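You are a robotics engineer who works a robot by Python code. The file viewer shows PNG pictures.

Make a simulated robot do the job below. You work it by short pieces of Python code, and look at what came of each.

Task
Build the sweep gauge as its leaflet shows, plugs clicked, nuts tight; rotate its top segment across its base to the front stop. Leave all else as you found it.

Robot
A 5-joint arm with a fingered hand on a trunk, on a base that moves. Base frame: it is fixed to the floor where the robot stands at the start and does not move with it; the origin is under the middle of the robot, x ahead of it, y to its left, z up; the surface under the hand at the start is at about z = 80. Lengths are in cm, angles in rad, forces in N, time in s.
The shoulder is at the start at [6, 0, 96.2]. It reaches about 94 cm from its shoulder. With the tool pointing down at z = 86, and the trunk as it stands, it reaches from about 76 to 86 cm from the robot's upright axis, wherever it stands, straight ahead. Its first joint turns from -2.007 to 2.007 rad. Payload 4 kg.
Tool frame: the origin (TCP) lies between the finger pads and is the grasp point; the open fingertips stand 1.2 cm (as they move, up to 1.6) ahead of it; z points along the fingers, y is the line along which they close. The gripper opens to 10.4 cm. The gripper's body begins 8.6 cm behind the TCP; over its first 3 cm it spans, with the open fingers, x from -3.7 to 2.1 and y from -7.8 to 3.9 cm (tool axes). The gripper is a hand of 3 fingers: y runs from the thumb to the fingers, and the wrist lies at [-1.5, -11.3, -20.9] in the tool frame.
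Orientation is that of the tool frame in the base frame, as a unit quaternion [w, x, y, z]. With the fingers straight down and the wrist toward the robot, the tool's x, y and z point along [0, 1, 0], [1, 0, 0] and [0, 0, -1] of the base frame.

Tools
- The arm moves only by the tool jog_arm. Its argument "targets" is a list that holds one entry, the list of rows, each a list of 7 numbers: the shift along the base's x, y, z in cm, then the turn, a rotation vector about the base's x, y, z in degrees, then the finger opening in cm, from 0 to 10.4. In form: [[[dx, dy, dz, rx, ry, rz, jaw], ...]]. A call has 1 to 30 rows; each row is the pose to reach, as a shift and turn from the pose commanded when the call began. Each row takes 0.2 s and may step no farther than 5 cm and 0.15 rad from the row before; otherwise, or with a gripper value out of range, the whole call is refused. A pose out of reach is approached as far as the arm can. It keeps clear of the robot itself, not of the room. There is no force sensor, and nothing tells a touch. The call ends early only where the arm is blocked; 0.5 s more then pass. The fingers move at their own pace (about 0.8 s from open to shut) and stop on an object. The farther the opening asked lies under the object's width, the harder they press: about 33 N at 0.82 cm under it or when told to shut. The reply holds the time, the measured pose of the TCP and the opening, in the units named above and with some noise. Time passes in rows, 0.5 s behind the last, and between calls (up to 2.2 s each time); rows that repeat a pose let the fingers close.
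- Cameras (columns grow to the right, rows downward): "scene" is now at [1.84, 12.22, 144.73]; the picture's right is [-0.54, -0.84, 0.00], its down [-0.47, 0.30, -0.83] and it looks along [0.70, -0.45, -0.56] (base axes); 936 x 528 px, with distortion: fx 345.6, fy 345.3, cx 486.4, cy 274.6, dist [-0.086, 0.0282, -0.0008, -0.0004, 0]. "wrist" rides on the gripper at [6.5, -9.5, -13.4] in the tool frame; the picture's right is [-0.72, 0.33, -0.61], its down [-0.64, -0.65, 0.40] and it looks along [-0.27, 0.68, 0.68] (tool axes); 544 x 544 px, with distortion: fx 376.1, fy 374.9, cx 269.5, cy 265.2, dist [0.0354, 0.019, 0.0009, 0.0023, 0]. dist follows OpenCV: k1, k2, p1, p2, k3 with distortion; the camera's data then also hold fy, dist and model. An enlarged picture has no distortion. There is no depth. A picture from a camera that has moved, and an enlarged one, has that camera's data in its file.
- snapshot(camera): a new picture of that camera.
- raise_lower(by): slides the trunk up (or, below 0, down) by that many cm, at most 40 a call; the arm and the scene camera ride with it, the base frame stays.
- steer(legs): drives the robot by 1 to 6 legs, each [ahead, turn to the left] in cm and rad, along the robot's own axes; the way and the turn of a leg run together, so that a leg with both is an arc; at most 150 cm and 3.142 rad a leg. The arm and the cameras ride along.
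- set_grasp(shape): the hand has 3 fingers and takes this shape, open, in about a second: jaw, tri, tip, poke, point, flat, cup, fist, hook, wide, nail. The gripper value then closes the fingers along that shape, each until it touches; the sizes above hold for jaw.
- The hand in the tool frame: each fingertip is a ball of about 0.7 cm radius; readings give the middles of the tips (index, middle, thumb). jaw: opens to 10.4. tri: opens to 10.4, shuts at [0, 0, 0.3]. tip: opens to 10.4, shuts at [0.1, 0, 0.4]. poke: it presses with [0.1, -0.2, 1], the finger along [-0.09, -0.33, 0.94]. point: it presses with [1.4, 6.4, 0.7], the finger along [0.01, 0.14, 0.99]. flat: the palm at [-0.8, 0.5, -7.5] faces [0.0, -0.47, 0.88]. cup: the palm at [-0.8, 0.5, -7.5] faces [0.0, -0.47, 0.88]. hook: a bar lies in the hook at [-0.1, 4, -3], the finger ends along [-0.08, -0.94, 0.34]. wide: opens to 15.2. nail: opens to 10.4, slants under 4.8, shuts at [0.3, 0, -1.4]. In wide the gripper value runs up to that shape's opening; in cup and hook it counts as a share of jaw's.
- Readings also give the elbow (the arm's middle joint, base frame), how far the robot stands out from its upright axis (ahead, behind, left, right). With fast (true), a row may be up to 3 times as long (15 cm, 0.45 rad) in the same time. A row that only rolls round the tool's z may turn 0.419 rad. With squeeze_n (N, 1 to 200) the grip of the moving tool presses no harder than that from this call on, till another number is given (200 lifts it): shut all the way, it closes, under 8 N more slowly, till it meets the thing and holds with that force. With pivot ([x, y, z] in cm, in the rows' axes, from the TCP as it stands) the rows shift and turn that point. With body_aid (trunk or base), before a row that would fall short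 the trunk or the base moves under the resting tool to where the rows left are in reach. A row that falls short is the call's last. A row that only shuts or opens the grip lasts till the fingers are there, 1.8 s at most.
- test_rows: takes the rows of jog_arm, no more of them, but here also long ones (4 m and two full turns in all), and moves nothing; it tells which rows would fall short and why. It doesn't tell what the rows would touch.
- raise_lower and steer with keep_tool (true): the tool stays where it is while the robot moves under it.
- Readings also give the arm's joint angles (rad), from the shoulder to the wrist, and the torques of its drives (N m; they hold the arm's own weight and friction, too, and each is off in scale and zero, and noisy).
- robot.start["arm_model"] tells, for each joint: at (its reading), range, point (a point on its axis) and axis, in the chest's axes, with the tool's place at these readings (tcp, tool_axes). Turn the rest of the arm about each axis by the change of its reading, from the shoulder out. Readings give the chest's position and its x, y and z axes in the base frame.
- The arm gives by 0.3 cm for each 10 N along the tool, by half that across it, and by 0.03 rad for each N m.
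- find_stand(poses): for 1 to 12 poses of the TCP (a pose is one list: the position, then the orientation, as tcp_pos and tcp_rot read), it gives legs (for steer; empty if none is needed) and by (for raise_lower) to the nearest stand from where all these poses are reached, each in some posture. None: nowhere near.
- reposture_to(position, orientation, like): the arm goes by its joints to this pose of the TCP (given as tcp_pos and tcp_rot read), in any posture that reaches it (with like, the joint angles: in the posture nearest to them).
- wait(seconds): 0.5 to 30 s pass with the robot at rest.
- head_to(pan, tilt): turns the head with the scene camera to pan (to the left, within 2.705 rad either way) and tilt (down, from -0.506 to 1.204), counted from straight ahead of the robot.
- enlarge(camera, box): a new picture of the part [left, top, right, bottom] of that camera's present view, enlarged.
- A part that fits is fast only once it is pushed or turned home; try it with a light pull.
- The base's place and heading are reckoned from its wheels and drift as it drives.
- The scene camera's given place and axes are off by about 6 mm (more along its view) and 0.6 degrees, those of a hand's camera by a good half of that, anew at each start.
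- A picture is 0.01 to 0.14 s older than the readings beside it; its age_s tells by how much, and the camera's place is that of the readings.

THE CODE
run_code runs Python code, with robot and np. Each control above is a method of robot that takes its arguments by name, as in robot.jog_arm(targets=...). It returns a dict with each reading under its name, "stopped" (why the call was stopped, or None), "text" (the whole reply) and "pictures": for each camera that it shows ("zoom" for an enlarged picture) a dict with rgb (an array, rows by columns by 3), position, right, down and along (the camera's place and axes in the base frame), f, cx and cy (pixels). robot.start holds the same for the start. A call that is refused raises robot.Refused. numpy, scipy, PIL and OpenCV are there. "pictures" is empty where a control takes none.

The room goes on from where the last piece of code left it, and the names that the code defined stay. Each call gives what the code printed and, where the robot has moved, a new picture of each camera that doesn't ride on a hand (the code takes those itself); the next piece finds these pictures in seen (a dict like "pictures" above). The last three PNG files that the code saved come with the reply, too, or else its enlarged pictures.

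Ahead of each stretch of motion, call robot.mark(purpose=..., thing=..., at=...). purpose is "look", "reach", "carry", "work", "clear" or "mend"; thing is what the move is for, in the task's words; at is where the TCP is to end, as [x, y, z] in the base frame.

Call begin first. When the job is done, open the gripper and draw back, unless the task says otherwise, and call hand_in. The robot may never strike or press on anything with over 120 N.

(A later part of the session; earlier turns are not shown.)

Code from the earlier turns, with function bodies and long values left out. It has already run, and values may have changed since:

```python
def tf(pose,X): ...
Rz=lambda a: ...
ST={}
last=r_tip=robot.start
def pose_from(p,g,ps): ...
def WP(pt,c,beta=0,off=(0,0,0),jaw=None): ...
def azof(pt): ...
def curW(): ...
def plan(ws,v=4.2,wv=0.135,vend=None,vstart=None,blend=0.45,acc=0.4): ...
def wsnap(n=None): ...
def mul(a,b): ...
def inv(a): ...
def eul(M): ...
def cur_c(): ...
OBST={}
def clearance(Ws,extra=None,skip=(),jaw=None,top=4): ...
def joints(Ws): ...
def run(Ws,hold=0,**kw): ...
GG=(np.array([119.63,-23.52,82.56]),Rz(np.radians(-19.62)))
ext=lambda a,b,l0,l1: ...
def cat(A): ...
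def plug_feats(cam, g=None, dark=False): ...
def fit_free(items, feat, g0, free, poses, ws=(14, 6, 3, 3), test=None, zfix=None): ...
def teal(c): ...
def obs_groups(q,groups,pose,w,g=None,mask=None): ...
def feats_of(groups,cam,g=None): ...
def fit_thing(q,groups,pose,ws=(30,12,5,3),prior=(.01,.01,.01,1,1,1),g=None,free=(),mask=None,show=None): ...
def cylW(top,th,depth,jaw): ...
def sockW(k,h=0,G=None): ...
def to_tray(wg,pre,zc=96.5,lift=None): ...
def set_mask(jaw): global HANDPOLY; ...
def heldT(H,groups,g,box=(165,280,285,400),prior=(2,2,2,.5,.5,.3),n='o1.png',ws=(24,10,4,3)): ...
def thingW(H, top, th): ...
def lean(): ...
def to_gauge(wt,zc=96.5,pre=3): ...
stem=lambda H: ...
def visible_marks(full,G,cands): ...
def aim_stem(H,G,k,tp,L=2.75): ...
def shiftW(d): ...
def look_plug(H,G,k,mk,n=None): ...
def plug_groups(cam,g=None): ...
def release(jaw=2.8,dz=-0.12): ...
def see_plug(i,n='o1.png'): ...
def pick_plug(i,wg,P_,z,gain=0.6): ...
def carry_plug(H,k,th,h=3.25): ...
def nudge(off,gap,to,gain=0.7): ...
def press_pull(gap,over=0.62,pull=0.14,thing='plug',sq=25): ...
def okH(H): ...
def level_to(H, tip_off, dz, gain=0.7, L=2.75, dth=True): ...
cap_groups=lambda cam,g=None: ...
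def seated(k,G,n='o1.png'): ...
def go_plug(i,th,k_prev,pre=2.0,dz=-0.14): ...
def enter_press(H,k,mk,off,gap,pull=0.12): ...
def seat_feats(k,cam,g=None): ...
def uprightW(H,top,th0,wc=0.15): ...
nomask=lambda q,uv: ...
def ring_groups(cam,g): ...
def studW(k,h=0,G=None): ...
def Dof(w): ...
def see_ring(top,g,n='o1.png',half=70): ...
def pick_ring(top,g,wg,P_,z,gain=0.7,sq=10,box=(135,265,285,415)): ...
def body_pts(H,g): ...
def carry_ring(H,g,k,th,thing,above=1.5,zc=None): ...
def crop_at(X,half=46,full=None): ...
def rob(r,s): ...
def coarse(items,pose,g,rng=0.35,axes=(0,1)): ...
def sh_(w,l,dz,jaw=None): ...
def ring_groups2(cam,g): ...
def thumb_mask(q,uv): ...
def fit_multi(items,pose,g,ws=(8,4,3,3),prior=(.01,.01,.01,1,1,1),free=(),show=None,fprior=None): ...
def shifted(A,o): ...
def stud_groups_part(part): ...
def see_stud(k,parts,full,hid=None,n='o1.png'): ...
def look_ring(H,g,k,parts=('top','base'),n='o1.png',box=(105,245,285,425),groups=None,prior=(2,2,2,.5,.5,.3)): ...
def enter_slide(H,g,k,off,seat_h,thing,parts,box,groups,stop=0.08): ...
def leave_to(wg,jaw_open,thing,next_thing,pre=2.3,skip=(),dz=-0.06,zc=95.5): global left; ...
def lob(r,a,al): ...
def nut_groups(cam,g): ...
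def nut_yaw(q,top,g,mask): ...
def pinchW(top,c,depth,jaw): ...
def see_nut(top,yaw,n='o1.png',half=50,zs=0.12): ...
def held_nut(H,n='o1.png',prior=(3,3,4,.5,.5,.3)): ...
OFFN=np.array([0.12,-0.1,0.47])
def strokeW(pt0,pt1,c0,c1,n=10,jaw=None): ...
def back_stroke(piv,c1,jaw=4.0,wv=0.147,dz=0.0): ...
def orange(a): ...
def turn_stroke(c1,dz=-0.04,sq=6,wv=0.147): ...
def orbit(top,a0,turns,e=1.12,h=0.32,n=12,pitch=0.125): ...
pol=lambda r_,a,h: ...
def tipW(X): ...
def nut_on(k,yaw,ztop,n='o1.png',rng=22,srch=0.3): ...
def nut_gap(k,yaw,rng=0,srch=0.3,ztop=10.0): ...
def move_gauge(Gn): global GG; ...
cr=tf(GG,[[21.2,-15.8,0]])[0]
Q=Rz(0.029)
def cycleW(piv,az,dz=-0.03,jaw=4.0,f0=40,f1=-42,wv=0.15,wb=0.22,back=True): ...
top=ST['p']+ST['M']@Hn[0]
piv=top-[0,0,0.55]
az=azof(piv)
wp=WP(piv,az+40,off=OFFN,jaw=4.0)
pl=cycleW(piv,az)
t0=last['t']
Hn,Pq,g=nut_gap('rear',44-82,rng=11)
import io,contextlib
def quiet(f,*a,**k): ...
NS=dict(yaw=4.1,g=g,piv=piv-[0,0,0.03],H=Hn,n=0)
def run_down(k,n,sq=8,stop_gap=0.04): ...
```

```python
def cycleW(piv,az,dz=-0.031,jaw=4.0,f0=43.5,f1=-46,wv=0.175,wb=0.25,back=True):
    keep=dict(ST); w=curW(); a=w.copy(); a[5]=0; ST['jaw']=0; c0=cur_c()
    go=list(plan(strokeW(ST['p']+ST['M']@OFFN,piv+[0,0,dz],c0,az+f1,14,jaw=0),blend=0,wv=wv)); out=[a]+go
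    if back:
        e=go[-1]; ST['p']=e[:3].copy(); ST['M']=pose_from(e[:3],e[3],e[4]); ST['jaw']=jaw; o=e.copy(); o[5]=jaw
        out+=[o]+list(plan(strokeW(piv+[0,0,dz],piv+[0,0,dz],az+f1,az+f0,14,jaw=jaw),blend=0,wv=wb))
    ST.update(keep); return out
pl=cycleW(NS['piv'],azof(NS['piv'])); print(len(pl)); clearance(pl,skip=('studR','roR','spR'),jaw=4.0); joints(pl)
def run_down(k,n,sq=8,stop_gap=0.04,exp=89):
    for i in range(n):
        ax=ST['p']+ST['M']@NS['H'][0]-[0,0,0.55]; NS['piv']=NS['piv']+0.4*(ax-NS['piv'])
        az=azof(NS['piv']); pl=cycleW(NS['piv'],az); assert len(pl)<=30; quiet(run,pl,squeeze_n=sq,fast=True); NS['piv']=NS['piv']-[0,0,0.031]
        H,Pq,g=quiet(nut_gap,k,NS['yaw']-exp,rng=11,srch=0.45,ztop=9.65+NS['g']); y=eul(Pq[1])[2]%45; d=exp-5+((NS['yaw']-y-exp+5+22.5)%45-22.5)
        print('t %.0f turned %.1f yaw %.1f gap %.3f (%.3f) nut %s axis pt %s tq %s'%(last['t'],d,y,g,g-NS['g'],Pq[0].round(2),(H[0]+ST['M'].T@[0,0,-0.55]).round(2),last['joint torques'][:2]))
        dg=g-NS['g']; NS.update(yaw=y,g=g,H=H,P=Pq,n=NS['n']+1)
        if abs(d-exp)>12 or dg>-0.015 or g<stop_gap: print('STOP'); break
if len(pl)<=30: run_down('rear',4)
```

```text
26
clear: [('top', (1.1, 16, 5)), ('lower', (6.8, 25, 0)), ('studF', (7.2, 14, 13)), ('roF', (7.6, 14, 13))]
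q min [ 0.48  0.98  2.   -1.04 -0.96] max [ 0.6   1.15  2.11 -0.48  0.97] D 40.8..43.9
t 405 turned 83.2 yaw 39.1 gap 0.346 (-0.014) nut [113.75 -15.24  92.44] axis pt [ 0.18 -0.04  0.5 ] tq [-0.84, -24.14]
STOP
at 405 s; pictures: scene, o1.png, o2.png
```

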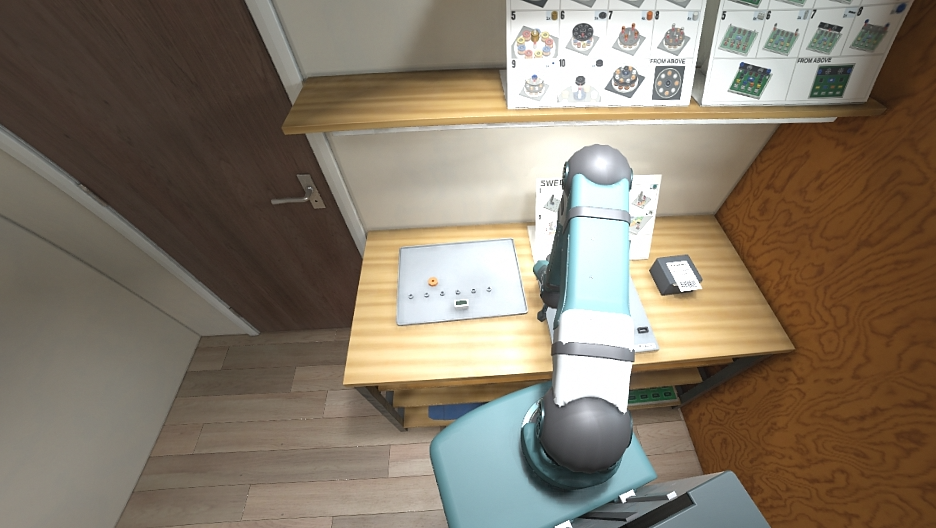

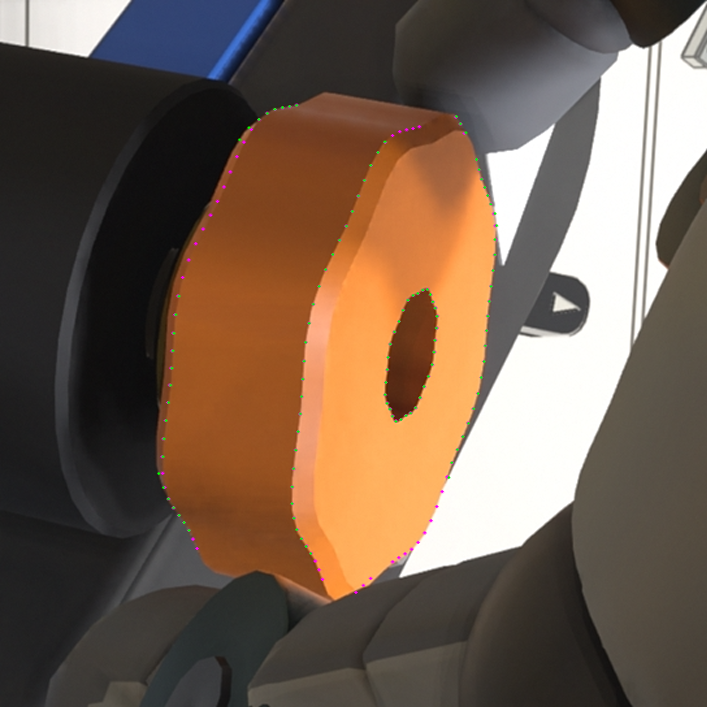

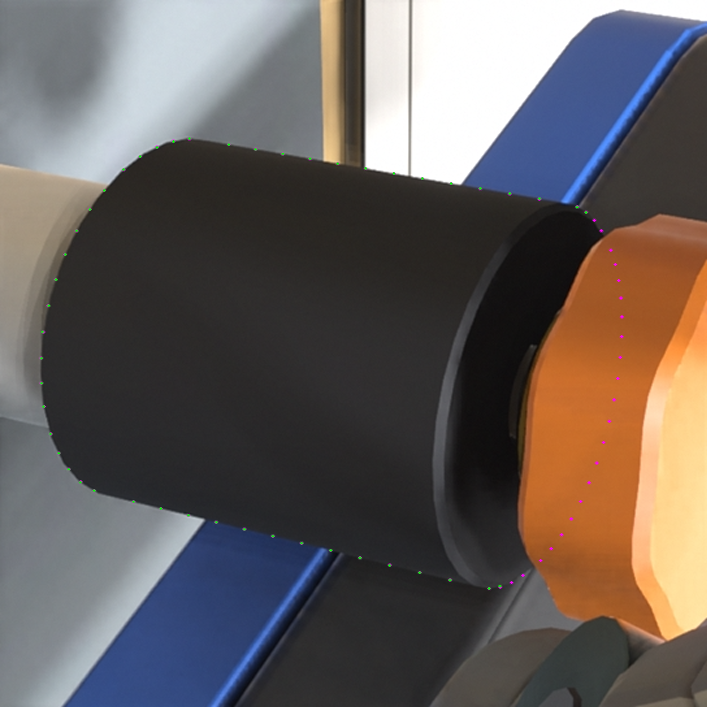

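```python
run_down('rear',6)
```

```text
t 412 turned 89.1 yaw 40.0 gap 0.312 (-0.034) nut [113.81 -15.34  92.46] axis pt [ 0.12 -0.15  0.55] tq [0.23, -24.22]
t 419 turned 88.4 yaw 41.6 gap 0.281 (-0.031) nut [113.71 -15.38  92.48] axis pt [ 0.09 -0.05  0.4 ] tq [-0.1, -24.01]
t 427 turned 88.5 yaw 43.1 gap 0.248 (-0.032) nut [113.7  -15.26  92.46] axis pt [ 0.07 -0.06  0.53] tq [-0.2, -24.31]
t 434 turned 89.6 yaw 43.5 gap 0.217 (-0.031) nut [113.92 -15.26  92.47] axis pt [ 0.06 -0.14  0.4 ] tq [0.03, -24.1]
t 441 turned 89.3 yaw 44.2 gap 0.184 (-0.033) nut [113.76 -15.32  92.39] axis pt [ 0.18 -0.11  0.5 ] tq [-0.04, -24.21]
t 448 turned 89.8 yaw 44.3 gap 0.154 (-0.030) nut [113.76 -15.3   92.31] axis pt [ 0.08 -0.07  0.43] tq [-0.04, -24.16]
at 448 s; pictures: scene, o1.png, o2.png
```

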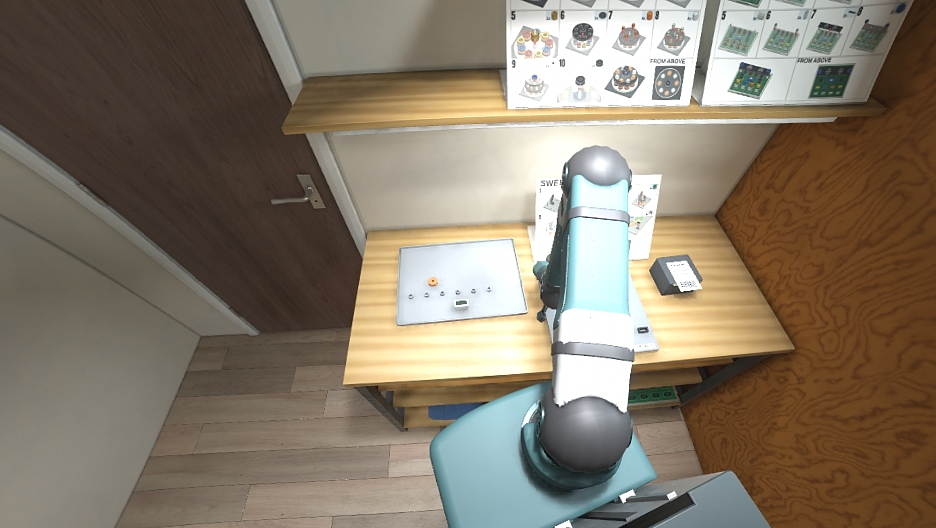

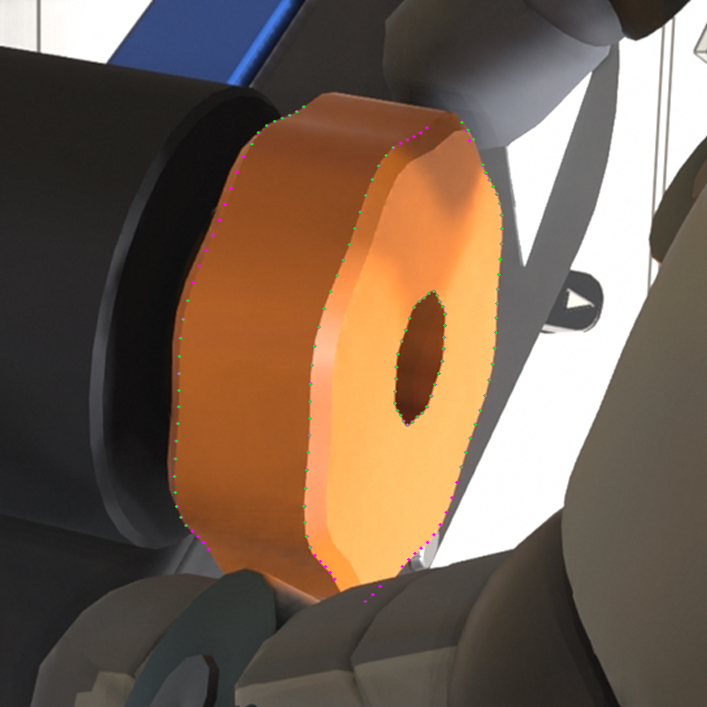

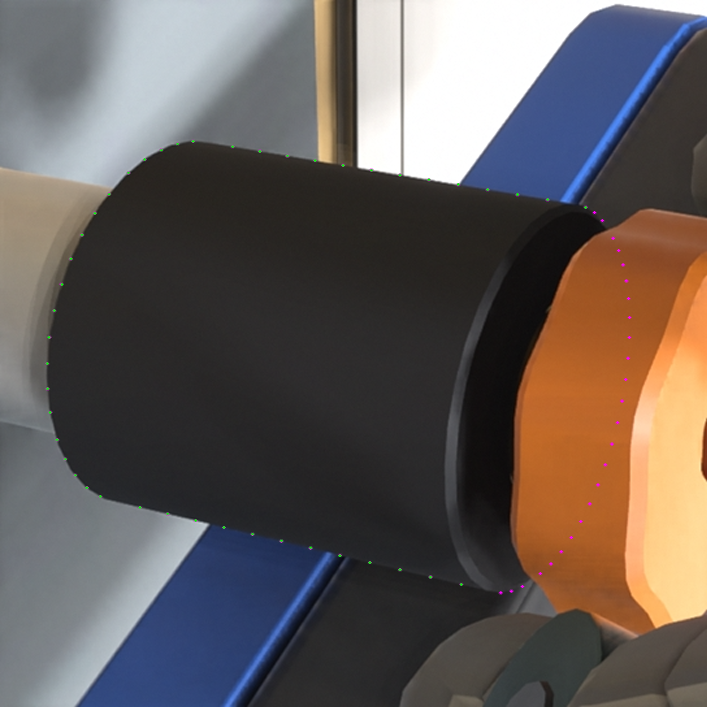

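```python
run_down('rear',6,stop_gap=-0.05)
```

```text
t 455 turned 89.8 yaw 44.5 gap 0.124 (-0.030) nut [113.8  -15.3   92.29] axis pt [ 0.13 -0.08  0.5 ] tq [-0.79, -24.12]
t 462 turned 90.3 yaw 44.3 gap 0.089 (-0.035) nut [113.73 -15.23  92.19] axis pt [ 0.11 -0.15  0.55] tq [-0.58, -24.51]
t 469 turned 89.2 yaw 0.1 gap 0.081 (-0.008) nut [113.91 -15.4   92.29] axis pt [ 0.07 -0.09  0.4 ] tq [-0.05, -24.28]
STOP
at 469 s; pictures: scene, o1.png, o2.png
```

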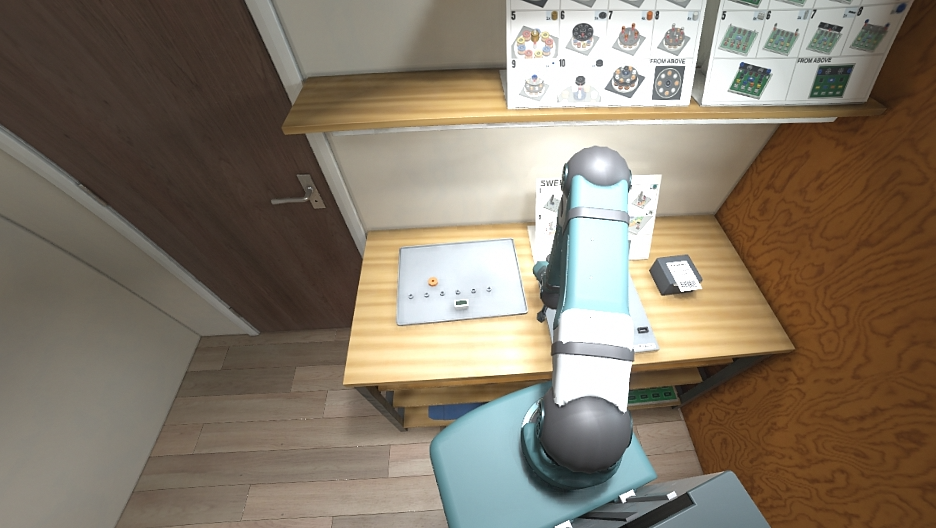

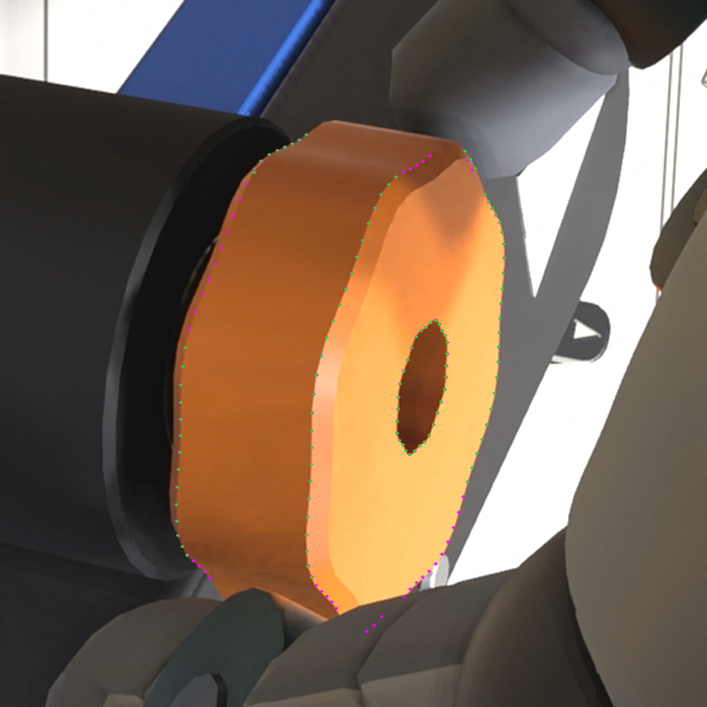

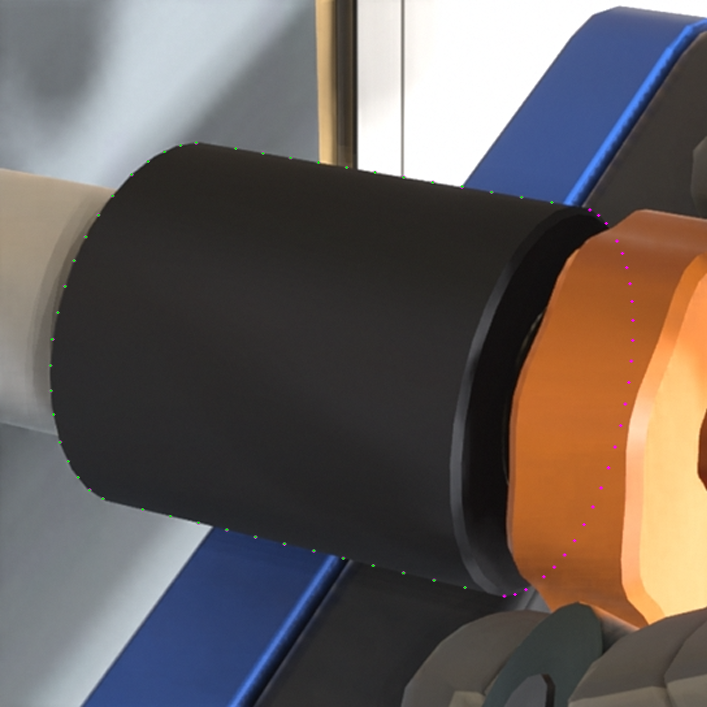

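```python
def tighten(k,dc,sq,close=False):
    piv=NS['piv']; c0=cur_c(); pre=[]
    keep=ST['jaw']
    if close: a=curW(); a[5]=0; pre=[a]
    ST['jaw']=0; pl=plan(strokeW(ST['p']+ST['M']@OFFN,piv,c0,c0-dc,6,jaw=0),blend=0,wv=0.11); ST['jaw']=keep
    run(pre+list(pl),squeeze_n=sq); set_mask(2.8)
    H,Pq,off=quiet(nut_on,k,NS['yaw']-dc/2,9.75,rng=11,srch=0.45); y=eul(Pq[1])[2]%45; d=(NS['yaw']-y+12)%45-12
    print('hand turned %.0f to phi %.0f; nut turned %.1f yaw %.1f'%(dc,cur_c()-azof(piv),d,y),'nut',Pq[0],'axis',np.degrees(Pq[1][:2,2]),'axis pt',(H[0]+ST['M'].T@[0,0,-0.55]).round(2),'off',off); NS.update(yaw=y,H=H,P=Pq); return d
d=tighten('rear',20,18,close=True)
```

```text
t 472.2 tcp [113.96 -15.24  92.25] err [0.13 0.02 0.06] rot err deg [-0.23  0.03  0.01] grip 2.67 tips [[-0.02, 1.94, 0.26], [-0.77, -0.26, -5.95], [-0.01, -2.07, 0.27]] tq [0.25, -26.72, -0.15, -2.32, -0.03, -1.01, 0.09] stopped None
hand turned 20 to phi 23; nut turned 20.1 yaw 25.0 nut [113.89 -15.39  92.25] axis [0.06 0.09] axis pt [ 0.09 -0.1   0.37] off [-0.03 -0.01 -0.64]
at 472 s; pictures: scene, o1.png, o2.png
```

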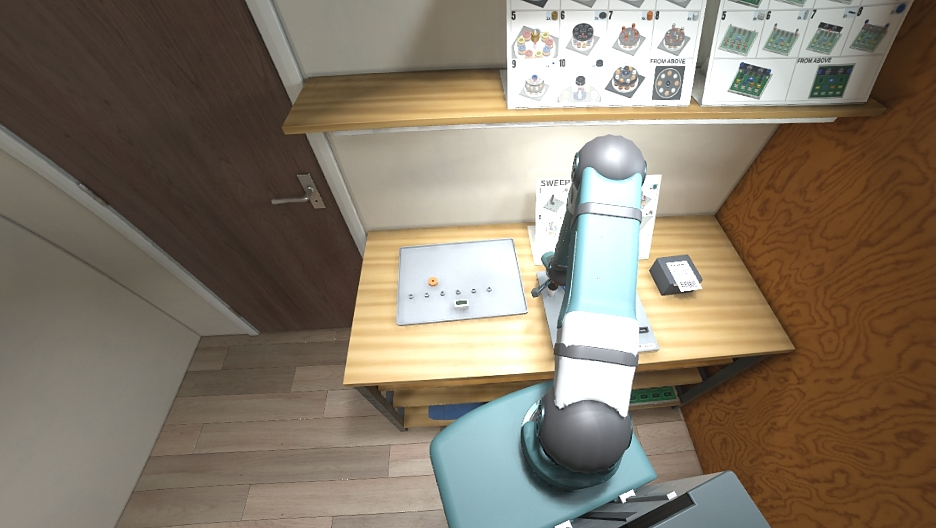

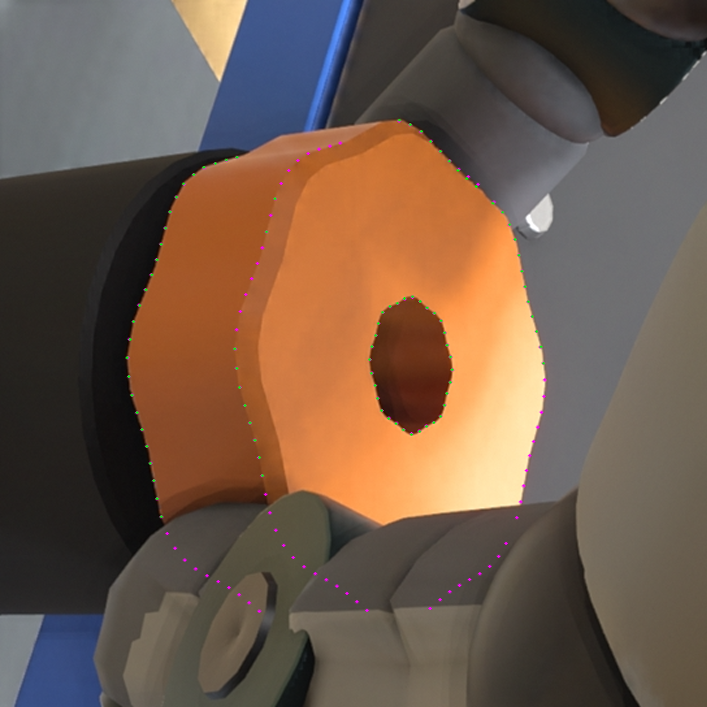

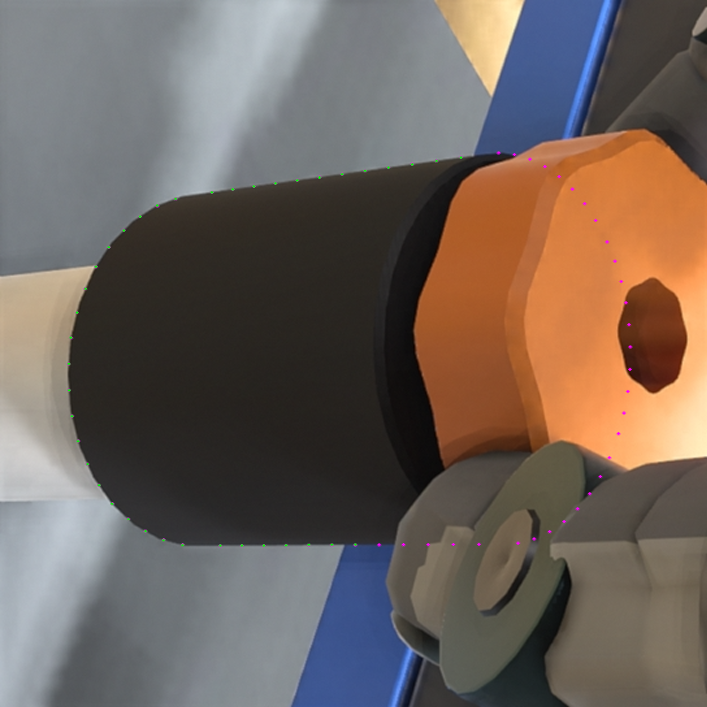

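```python
for dc in (23,23,23):
    d=tighten('rear',dc,18)
    if d<dc-6: break
```

```text
t 473.6 tcp [113.97 -15.31  92.2 ] err [-0.03  0.03  0.02] rot err deg [-0.09 -0.28  0.41] grip 2.6 tips [[-0.02, 1.94, 0.26], [-0.77, -0.26, -5.95], [-0.06, -2.12, 0.31]] tq [2.37, -27.51, -0.1, -2.08, -0.03, -1.08, 0.03] stopped None
hand turned 23 to phi 0; nut turned 18.8 yaw 6.2 nut [113.81 -15.47  92.27] axis [ 0.04 -0.11] axis pt [ 0.11 -0.15  0.39] off [-0.03 -0.01 -0.66]
t 475.2 tcp [114.11 -15.66  92.15] err [ 0.04 -0.16  0.02] rot err deg [-0.19 -0.02  0.13] grip 2.59 tips [[-0.02, 1.94, 0.26], [-0.77, -0.26, -5.95], [-0.06, -2.1, 0.33]] tq [-0.6, -24.62, -0.07, -1.24, -0.04, -0.78, 0.2] stopped None
hand turned 23 to phi -23; nut turned 14.9 yaw 36.3 nut [113.86 -15.21  92.29] axis [ 0.02 -0.04] axis pt [ 0.33 -0.07  0.42] off [-0.03 -0.   -0.67]
at 475 s; pictures: scene, o1.png, o2.png
```

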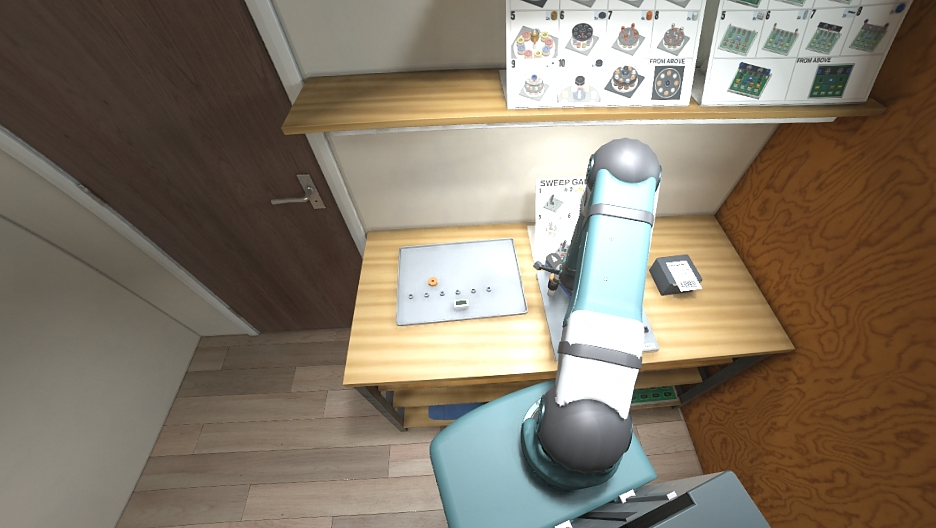

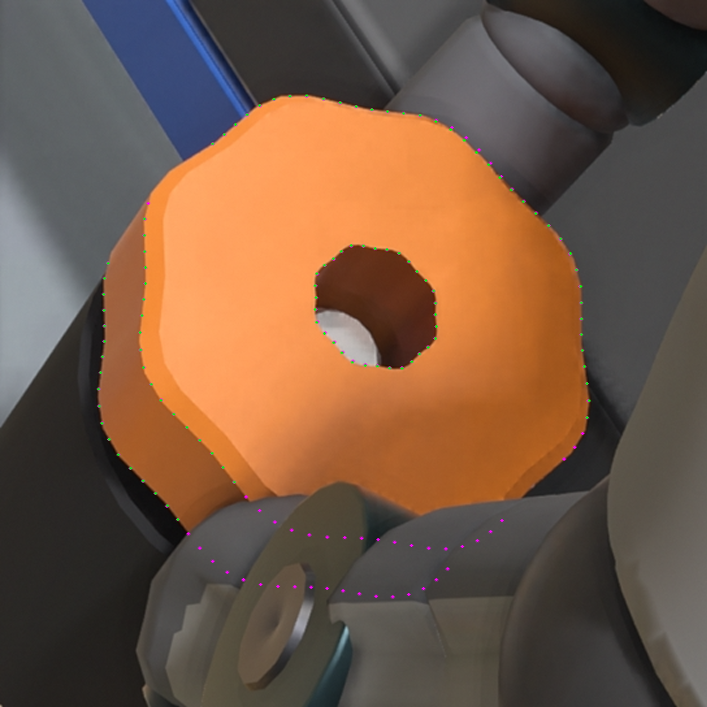

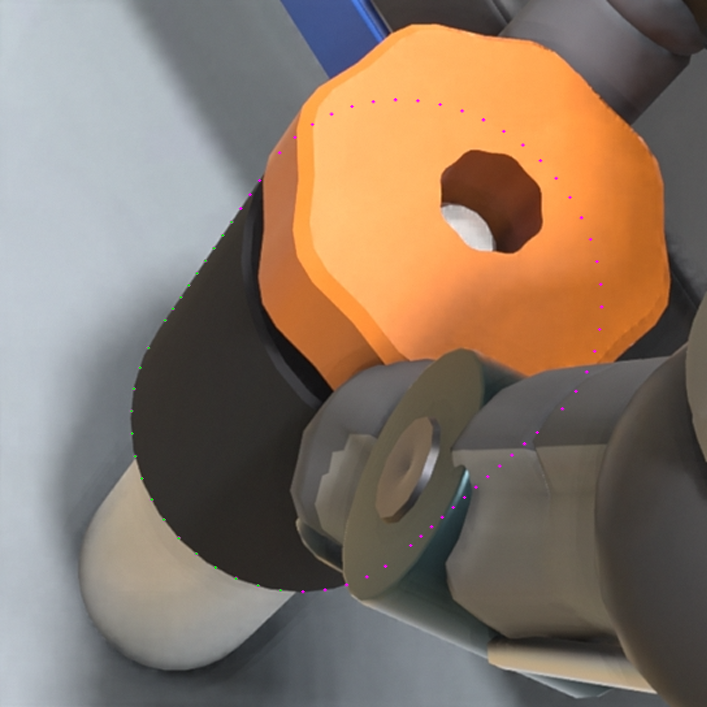

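```python
d=tighten('rear',20,33)
```

```text
t 476.8 tcp [113.9  -15.9   92.14] err [-0.14 -0.2   0.12] rot err deg [-0.49 -0.08  0.19] grip 2.25 tips [[0.03, 1.99, 0.45], [-0.77, -0.26, -5.95], [-0.58, -1.57, 0.16]] tq [-4.2, -24.84, -0.06, -1.98, -0.03, -1.11, 0.47] stopped None
hand turned 20 to phi -43; nut turned 3.5 yaw 32.8 nut [113.95 -15.27  92.3 ] axis [-0.04  0.  ] axis pt [0.4  0.05 0.63] off [-0.3  -0.25 -0.66]
at 477 s; pictures: scene, o1.png, o2.png
```

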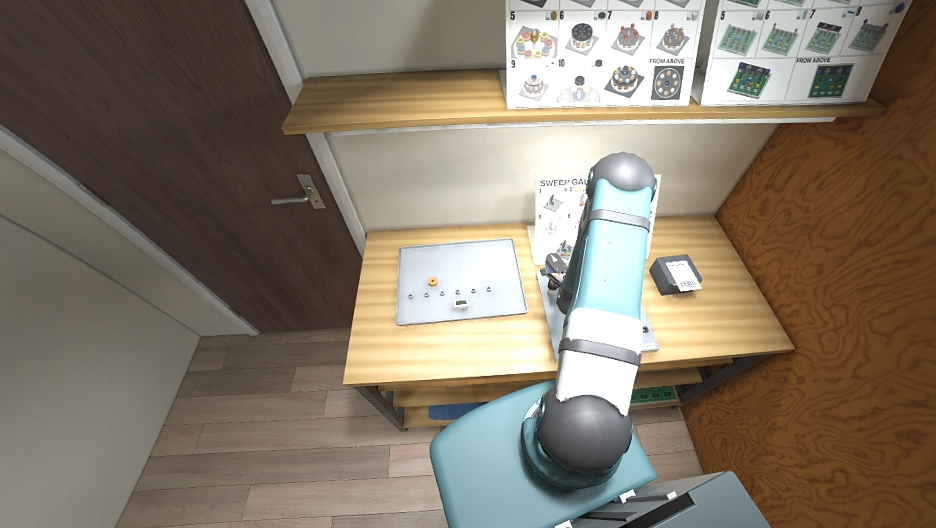

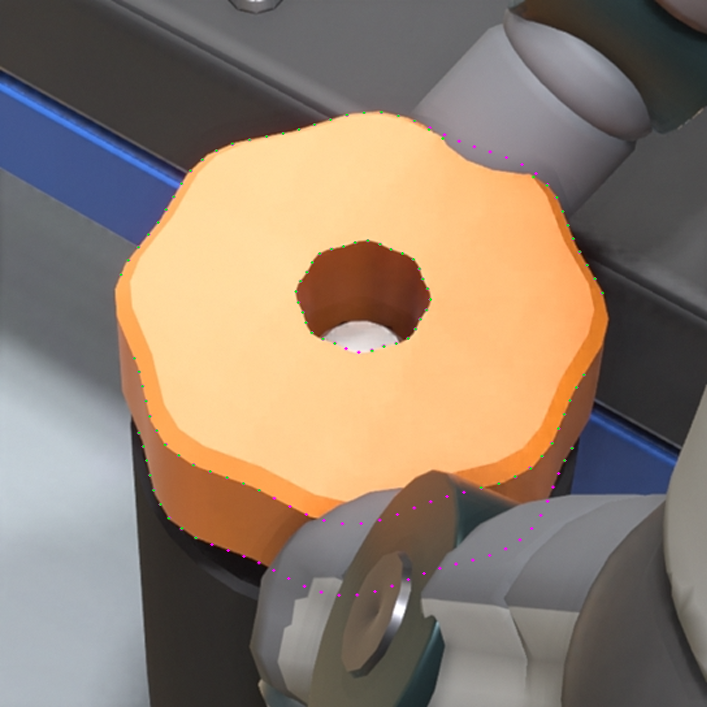

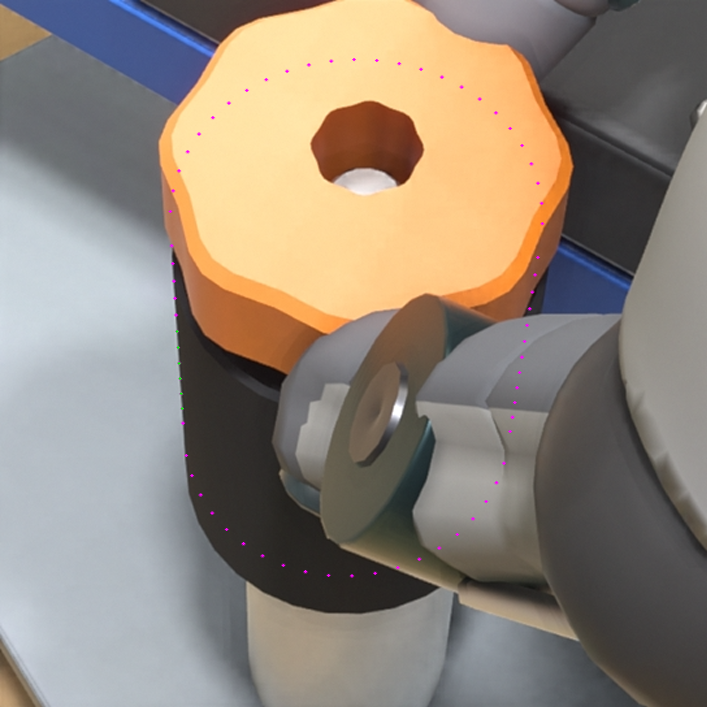

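```python
piv=NS['piv']; az=azof(piv)
w=curW(); a=w.copy(); a[5]=4.0
ST_j=ST['jaw']; ST['jaw']=4.0; pl=plan(strokeW(ST['p']+ST['M']@OFFN,piv,cur_c(),az+4,8,jaw=4.0),blend=0,wv=0.147); ST['jaw']=ST_j
run([a]+list(pl)); set_mask(4.0); tq_free=np.array(last['joint torques'])
H,Pq,off=nut_on('rear',32.8,9.75,rng=0,srch=0.45); print('axis pt',H[0]+ST['M'].T@[0,0,-0.55]); NS.update(yaw=eul(Pq[1])[2]%45,H=H,P=Pq)
full=wsnap('w.png')
```

```text
t 479.9 tcp [114.15 -15.29  92.29] err [0.17 0.03 0.1 ] rot err deg [-0.01 -0.01 -0.14] grip 4.1 tips [[0.03, 2.77, 0.4], [-0.85, -0.4, -4.74], [0.06, -2.84, 0.25]] tq [-0.36, -25.45, -0.11, -1.44, -0.02, -0.57, 0.08] stopped None
nut [113.8  -15.32  92.35] axis [-0.07 -0.14] yaw 32.0 in tool [ 0.21 -0.09 -0.07] (0.17, [105]) | stud [113.84 -15.31  82.59] (0.13, [31]) off [-0.04 -0.01 -0.64]
axis pt [ 0.25 -0.09  0.48]
at 480 s; pictures: scene, o1.png, o2.png, w.png
```

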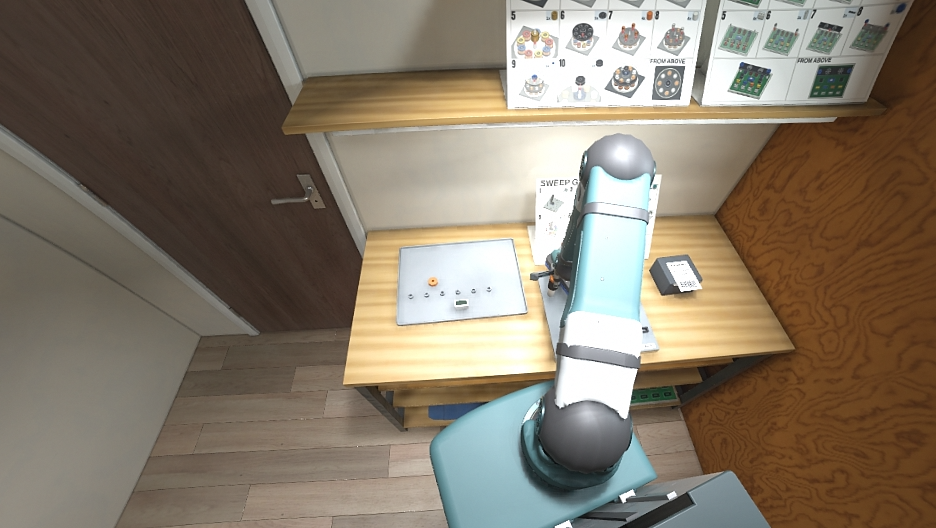

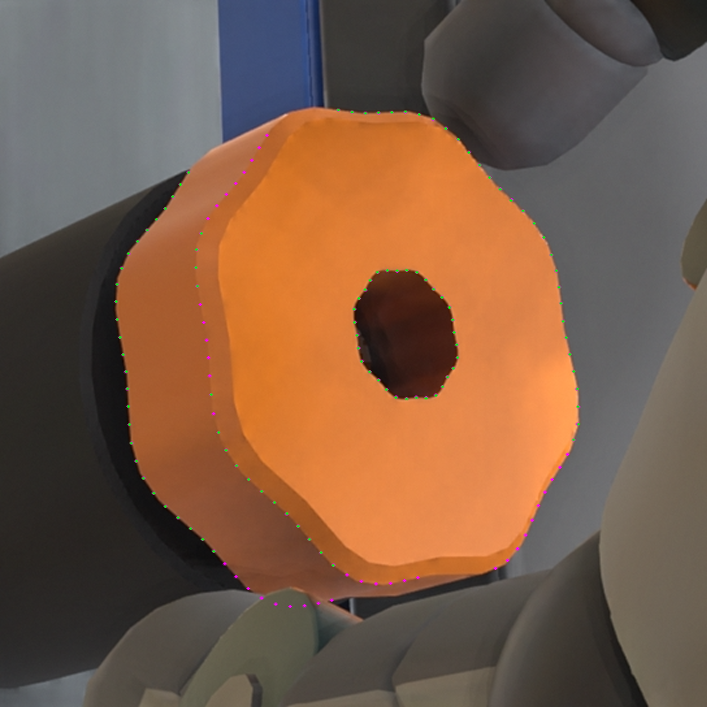

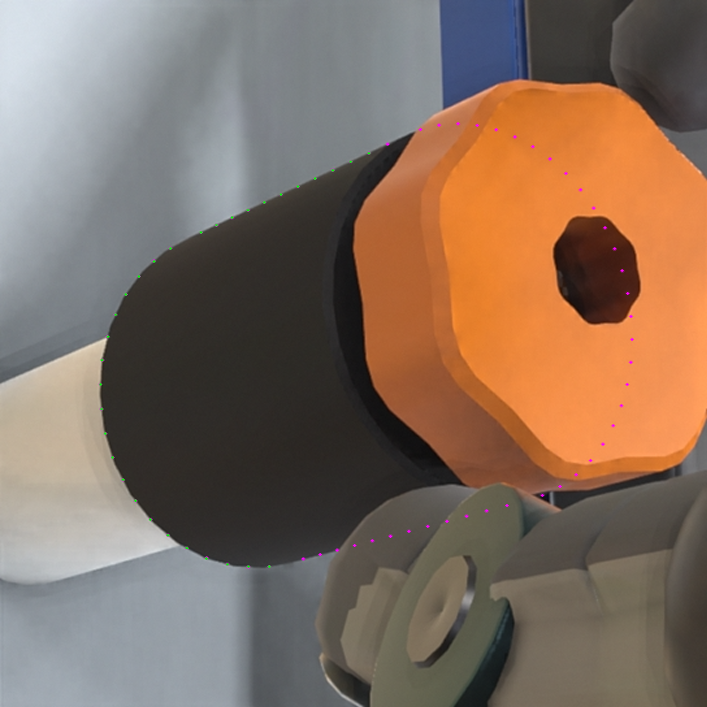

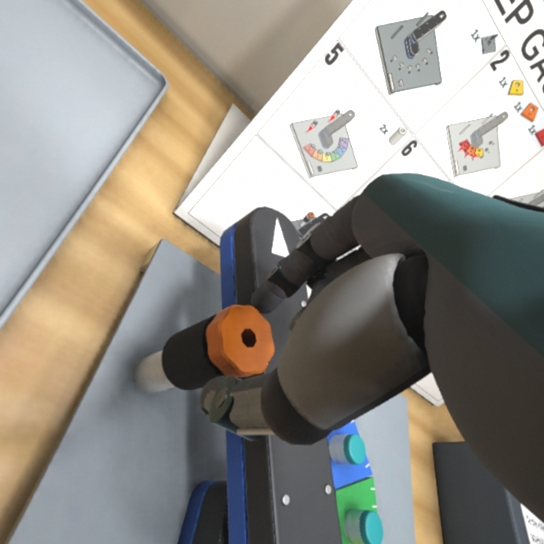

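```python
w=curW(); sh=ST['M']@np.array([0.19,0.0,0.1]); w[:3]+=sh; NS['piv']=NS['piv']+sh
run([w]); H,Pq,off=quiet(nut_on,'rear',32,9.75,rng=0,srch=0.45); print('axis pt',H[0]+ST['M'].T@[0,0,-0.55])
OFFN0=OFFN.copy(); OFFN=np.array([0.05,-0.1,0.38]); NS['piv']=ST['p']+ST['M']@OFFN
d=tighten('rear',10,33,close=True)
d=tighten('rear',8,33)
```

```text
t 480.4 tcp [113.84 -15.22  92.22] err [0.02 0.01 0.15] rot err deg [ 0.02  0.1  -0.35] grip 4.1 tips [[0.03, 2.77, 0.4], [-0.85, -0.4, -4.74], [0.06, -2.84, 0.25]] tq [-0.42, -25.15, -0.1, -1.58, -0.04, -0.58, 0.06] stopped None
axis pt [ 0.05 -0.19  0.38]
t 482.6 tcp [113.83 -15.26  92.17] err [-0.04  0.01  0.1 ] rot err deg [-0.22 -0.13  0.19] grip 2.26 tips [[0.19, 1.82, 0.42], [-0.93, -0.45, -5.7], [-0.27, -1.99, 0.16]] tq [1.25, -24.93, -0.21, -0.82, 0.0, -0.23, -0.02] stopped None
hand turned 10 to phi -6; nut turned -0.2 yaw 32.2 nut [113.87 -15.26  92.21] axis [-0.02 -0.05] axis pt [ 0.01 -0.15  0.34] off [-0.02 -0.   -0.69]
t 483.5 tcp [113.91 -15.12  92.12] err [0.02 0.19 0.06] rot err deg [ 0.06 -0.21  0.15] grip 2.24 tips [[0.19, 1.82, 0.42], [-0.86, -0.29, -5.92], [-0.44, -1.96, 0.18]] tq [0.71, -23.44, -0.14, -0.49, -0.03, -0.34, 0.16] stopped None
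hand turned 8 to phi -14; nut turned 1.1 yaw 31.1 nut [113.77 -15.15  92.38] axis [-0.12 -0.04] axis pt [-0.09 -0.12  0.31] off [-0.05 -0.01 -0.64]
at 483 s; pictures: scene, o1.png, o2.png
```

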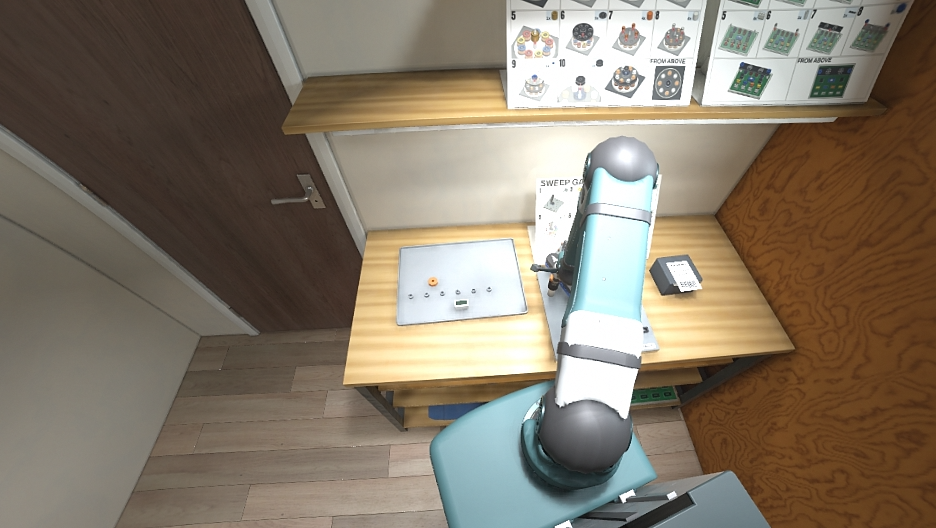

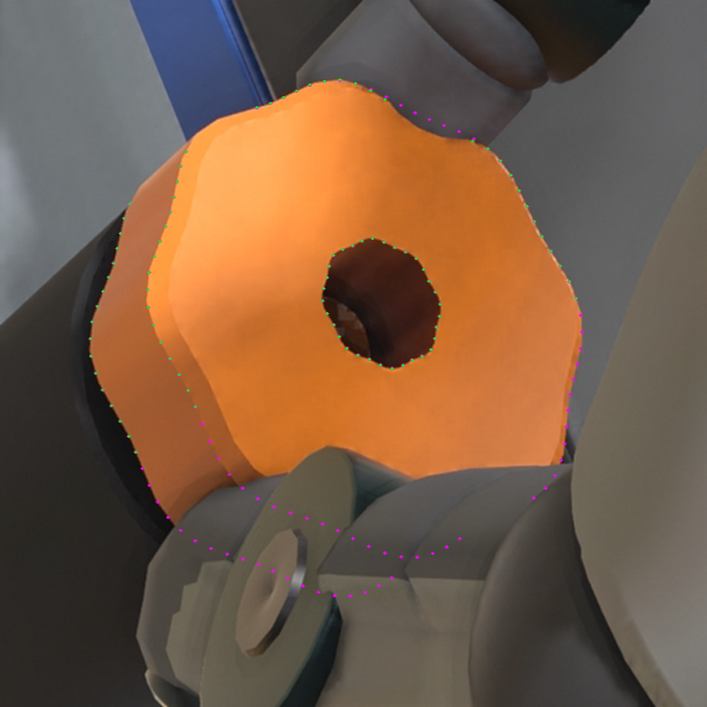

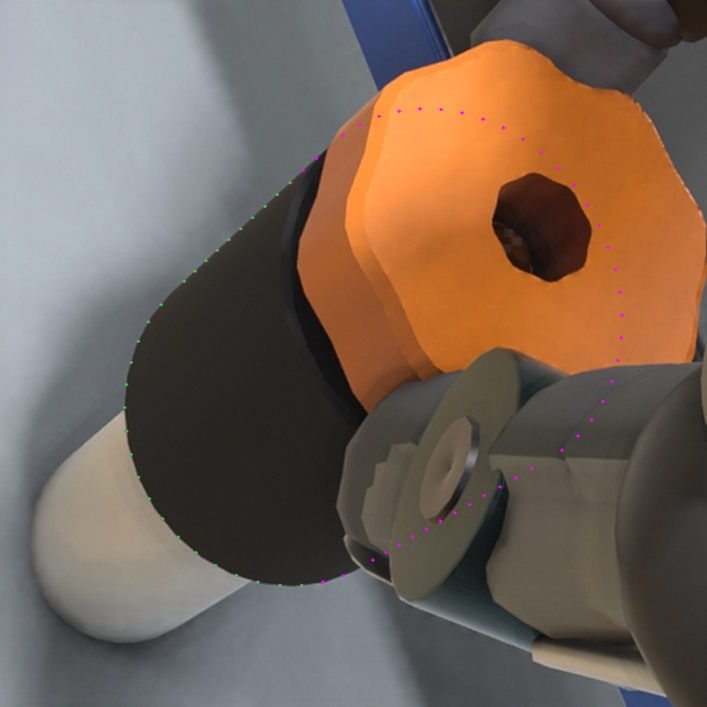

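```python
d=tighten('rear',7,20)
d=tighten('rear',7,20)
```

```text
t 484.5 tcp [113.9  -15.1   92.13] err [-0.01  0.26  0.08] rot err deg [-0.26 -0.09  0.44] grip 2.16 tips [[-0.01, 1.79, 0.38], [-0.86, -0.29, -5.92], [-0.4, -2.05, 0.17]] tq [-1.16, -23.09, -0.18, -0.5, -0.03, -0.21, 0.27] stopped None
hand turned 7 to phi -21; nut turned 6.1 yaw 25.0 nut [113.81 -15.14  92.26] axis [-0.1 -0.1] axis pt [-0.15 -0.12  0.3 ] off [-0.02  0.   -0.7 ]
t 485.4 tcp [113.87 -15.15  92.1 ] err [-0.05  0.26  0.07] rot err deg [-0.24 -0.17  0.39] grip 2.37 tips [[0.03, 1.9, 0.37], [-0.86, -0.29, -5.92], [-0.3, -2.01, 0.15]] tq [-1.02, -21.8, -0.07, 0.39, -0.04, -0.2, 0.34] stopped None
hand turned 7 to phi -28; nut turned 3.8 yaw 21.2 nut [113.87 -15.26  92.27] axis [ 0.03 -0.2 ] axis pt [-0.14 -0.04  0.25] off [-0.02 -0.   -0.68]
at 485 s; pictures: scene, o1.png, o2.png
```

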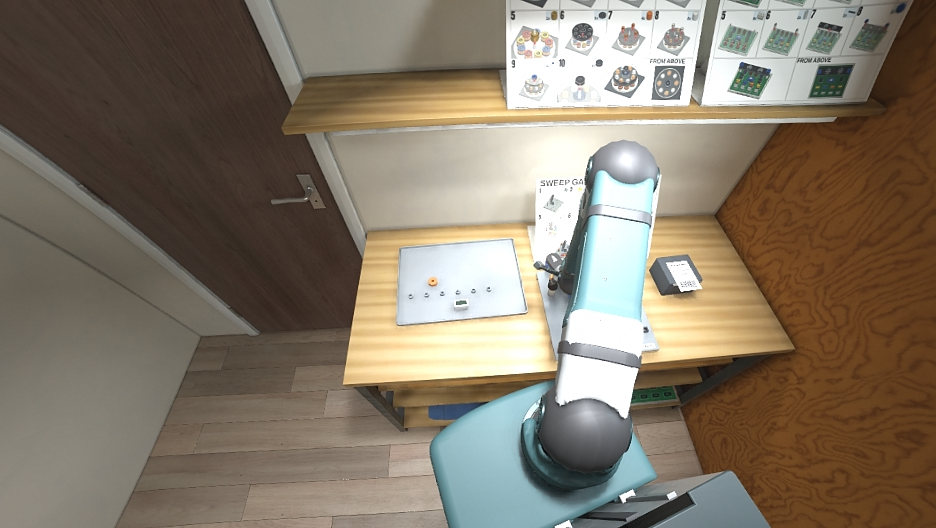

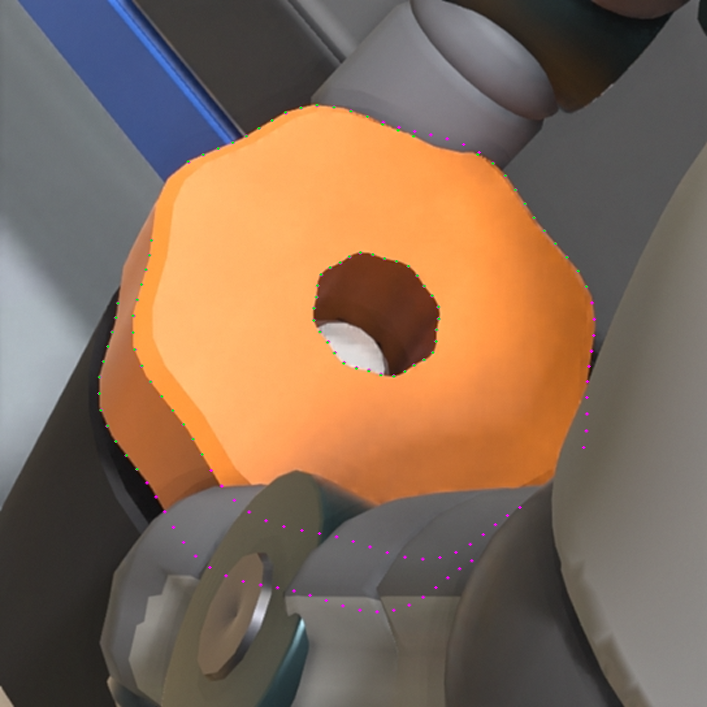

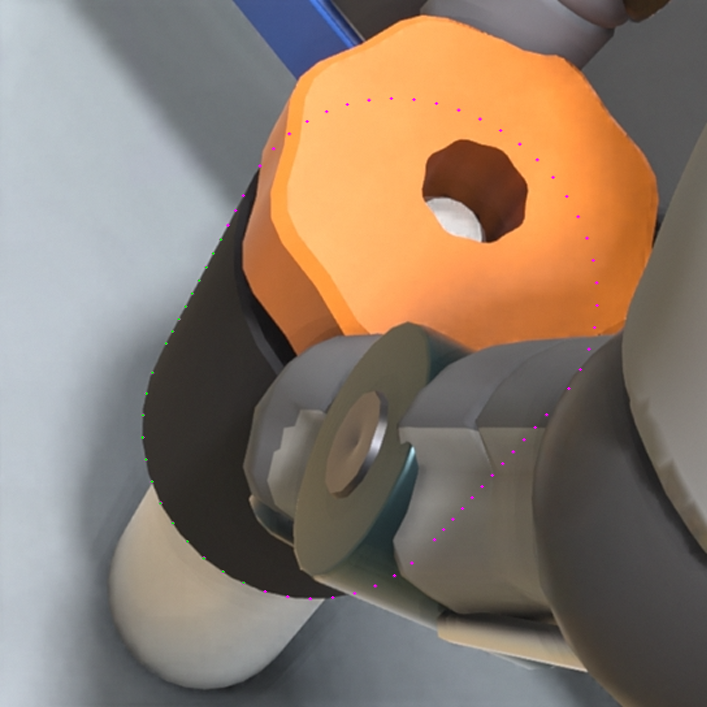

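```python
d=tighten('rear',7,20)
if d>1.5: d=tighten('rear',7,20)
```

```text
t 486.2 tcp [113.95 -15.19  91.99] err [ 0.03  0.28 -0.02] rot err deg [-0.4  -0.31  0.72] grip 2.41 tips [[0.03, 1.9, 0.37], [-0.86, -0.29, -5.92], [-0.15, -1.98, 0.19]] tq [-1.37, -22.73, -0.01, 0.12, -0.03, -0.26, 0.34] stopped None
hand turned 7 to phi -35; nut turned 4.9 yaw 16.3 nut [113.81 -15.36  92.24] axis [ 0.06 -0.21] axis pt [-0.12 -0.01  0.22] off [-0.    0.02 -0.72]
t 487.4 tcp [113.95 -14.93  92.02] err [0.04 0.6  0.05] rot err deg [ 0.3  -0.56  0.48] grip 2.4 tips [[0.02, 1.65, 0.31], [-0.86, -0.29, -5.92], [0.8, -1.81, 0.11]] tq [4.22, -17.71, -0.11, 2.74, -0.05, 0.72, -0.14] stopped None
hand turned 7 to phi -42; nut turned 0.2 yaw 16.2 nut [113.82 -15.3   92.33] axis [0.39 0.01] axis pt [-0.23 -0.18 -0.07] off [-0.05 -0.02 -0.63]
at 487 s; pictures: scene, o1.png, o2.png
```

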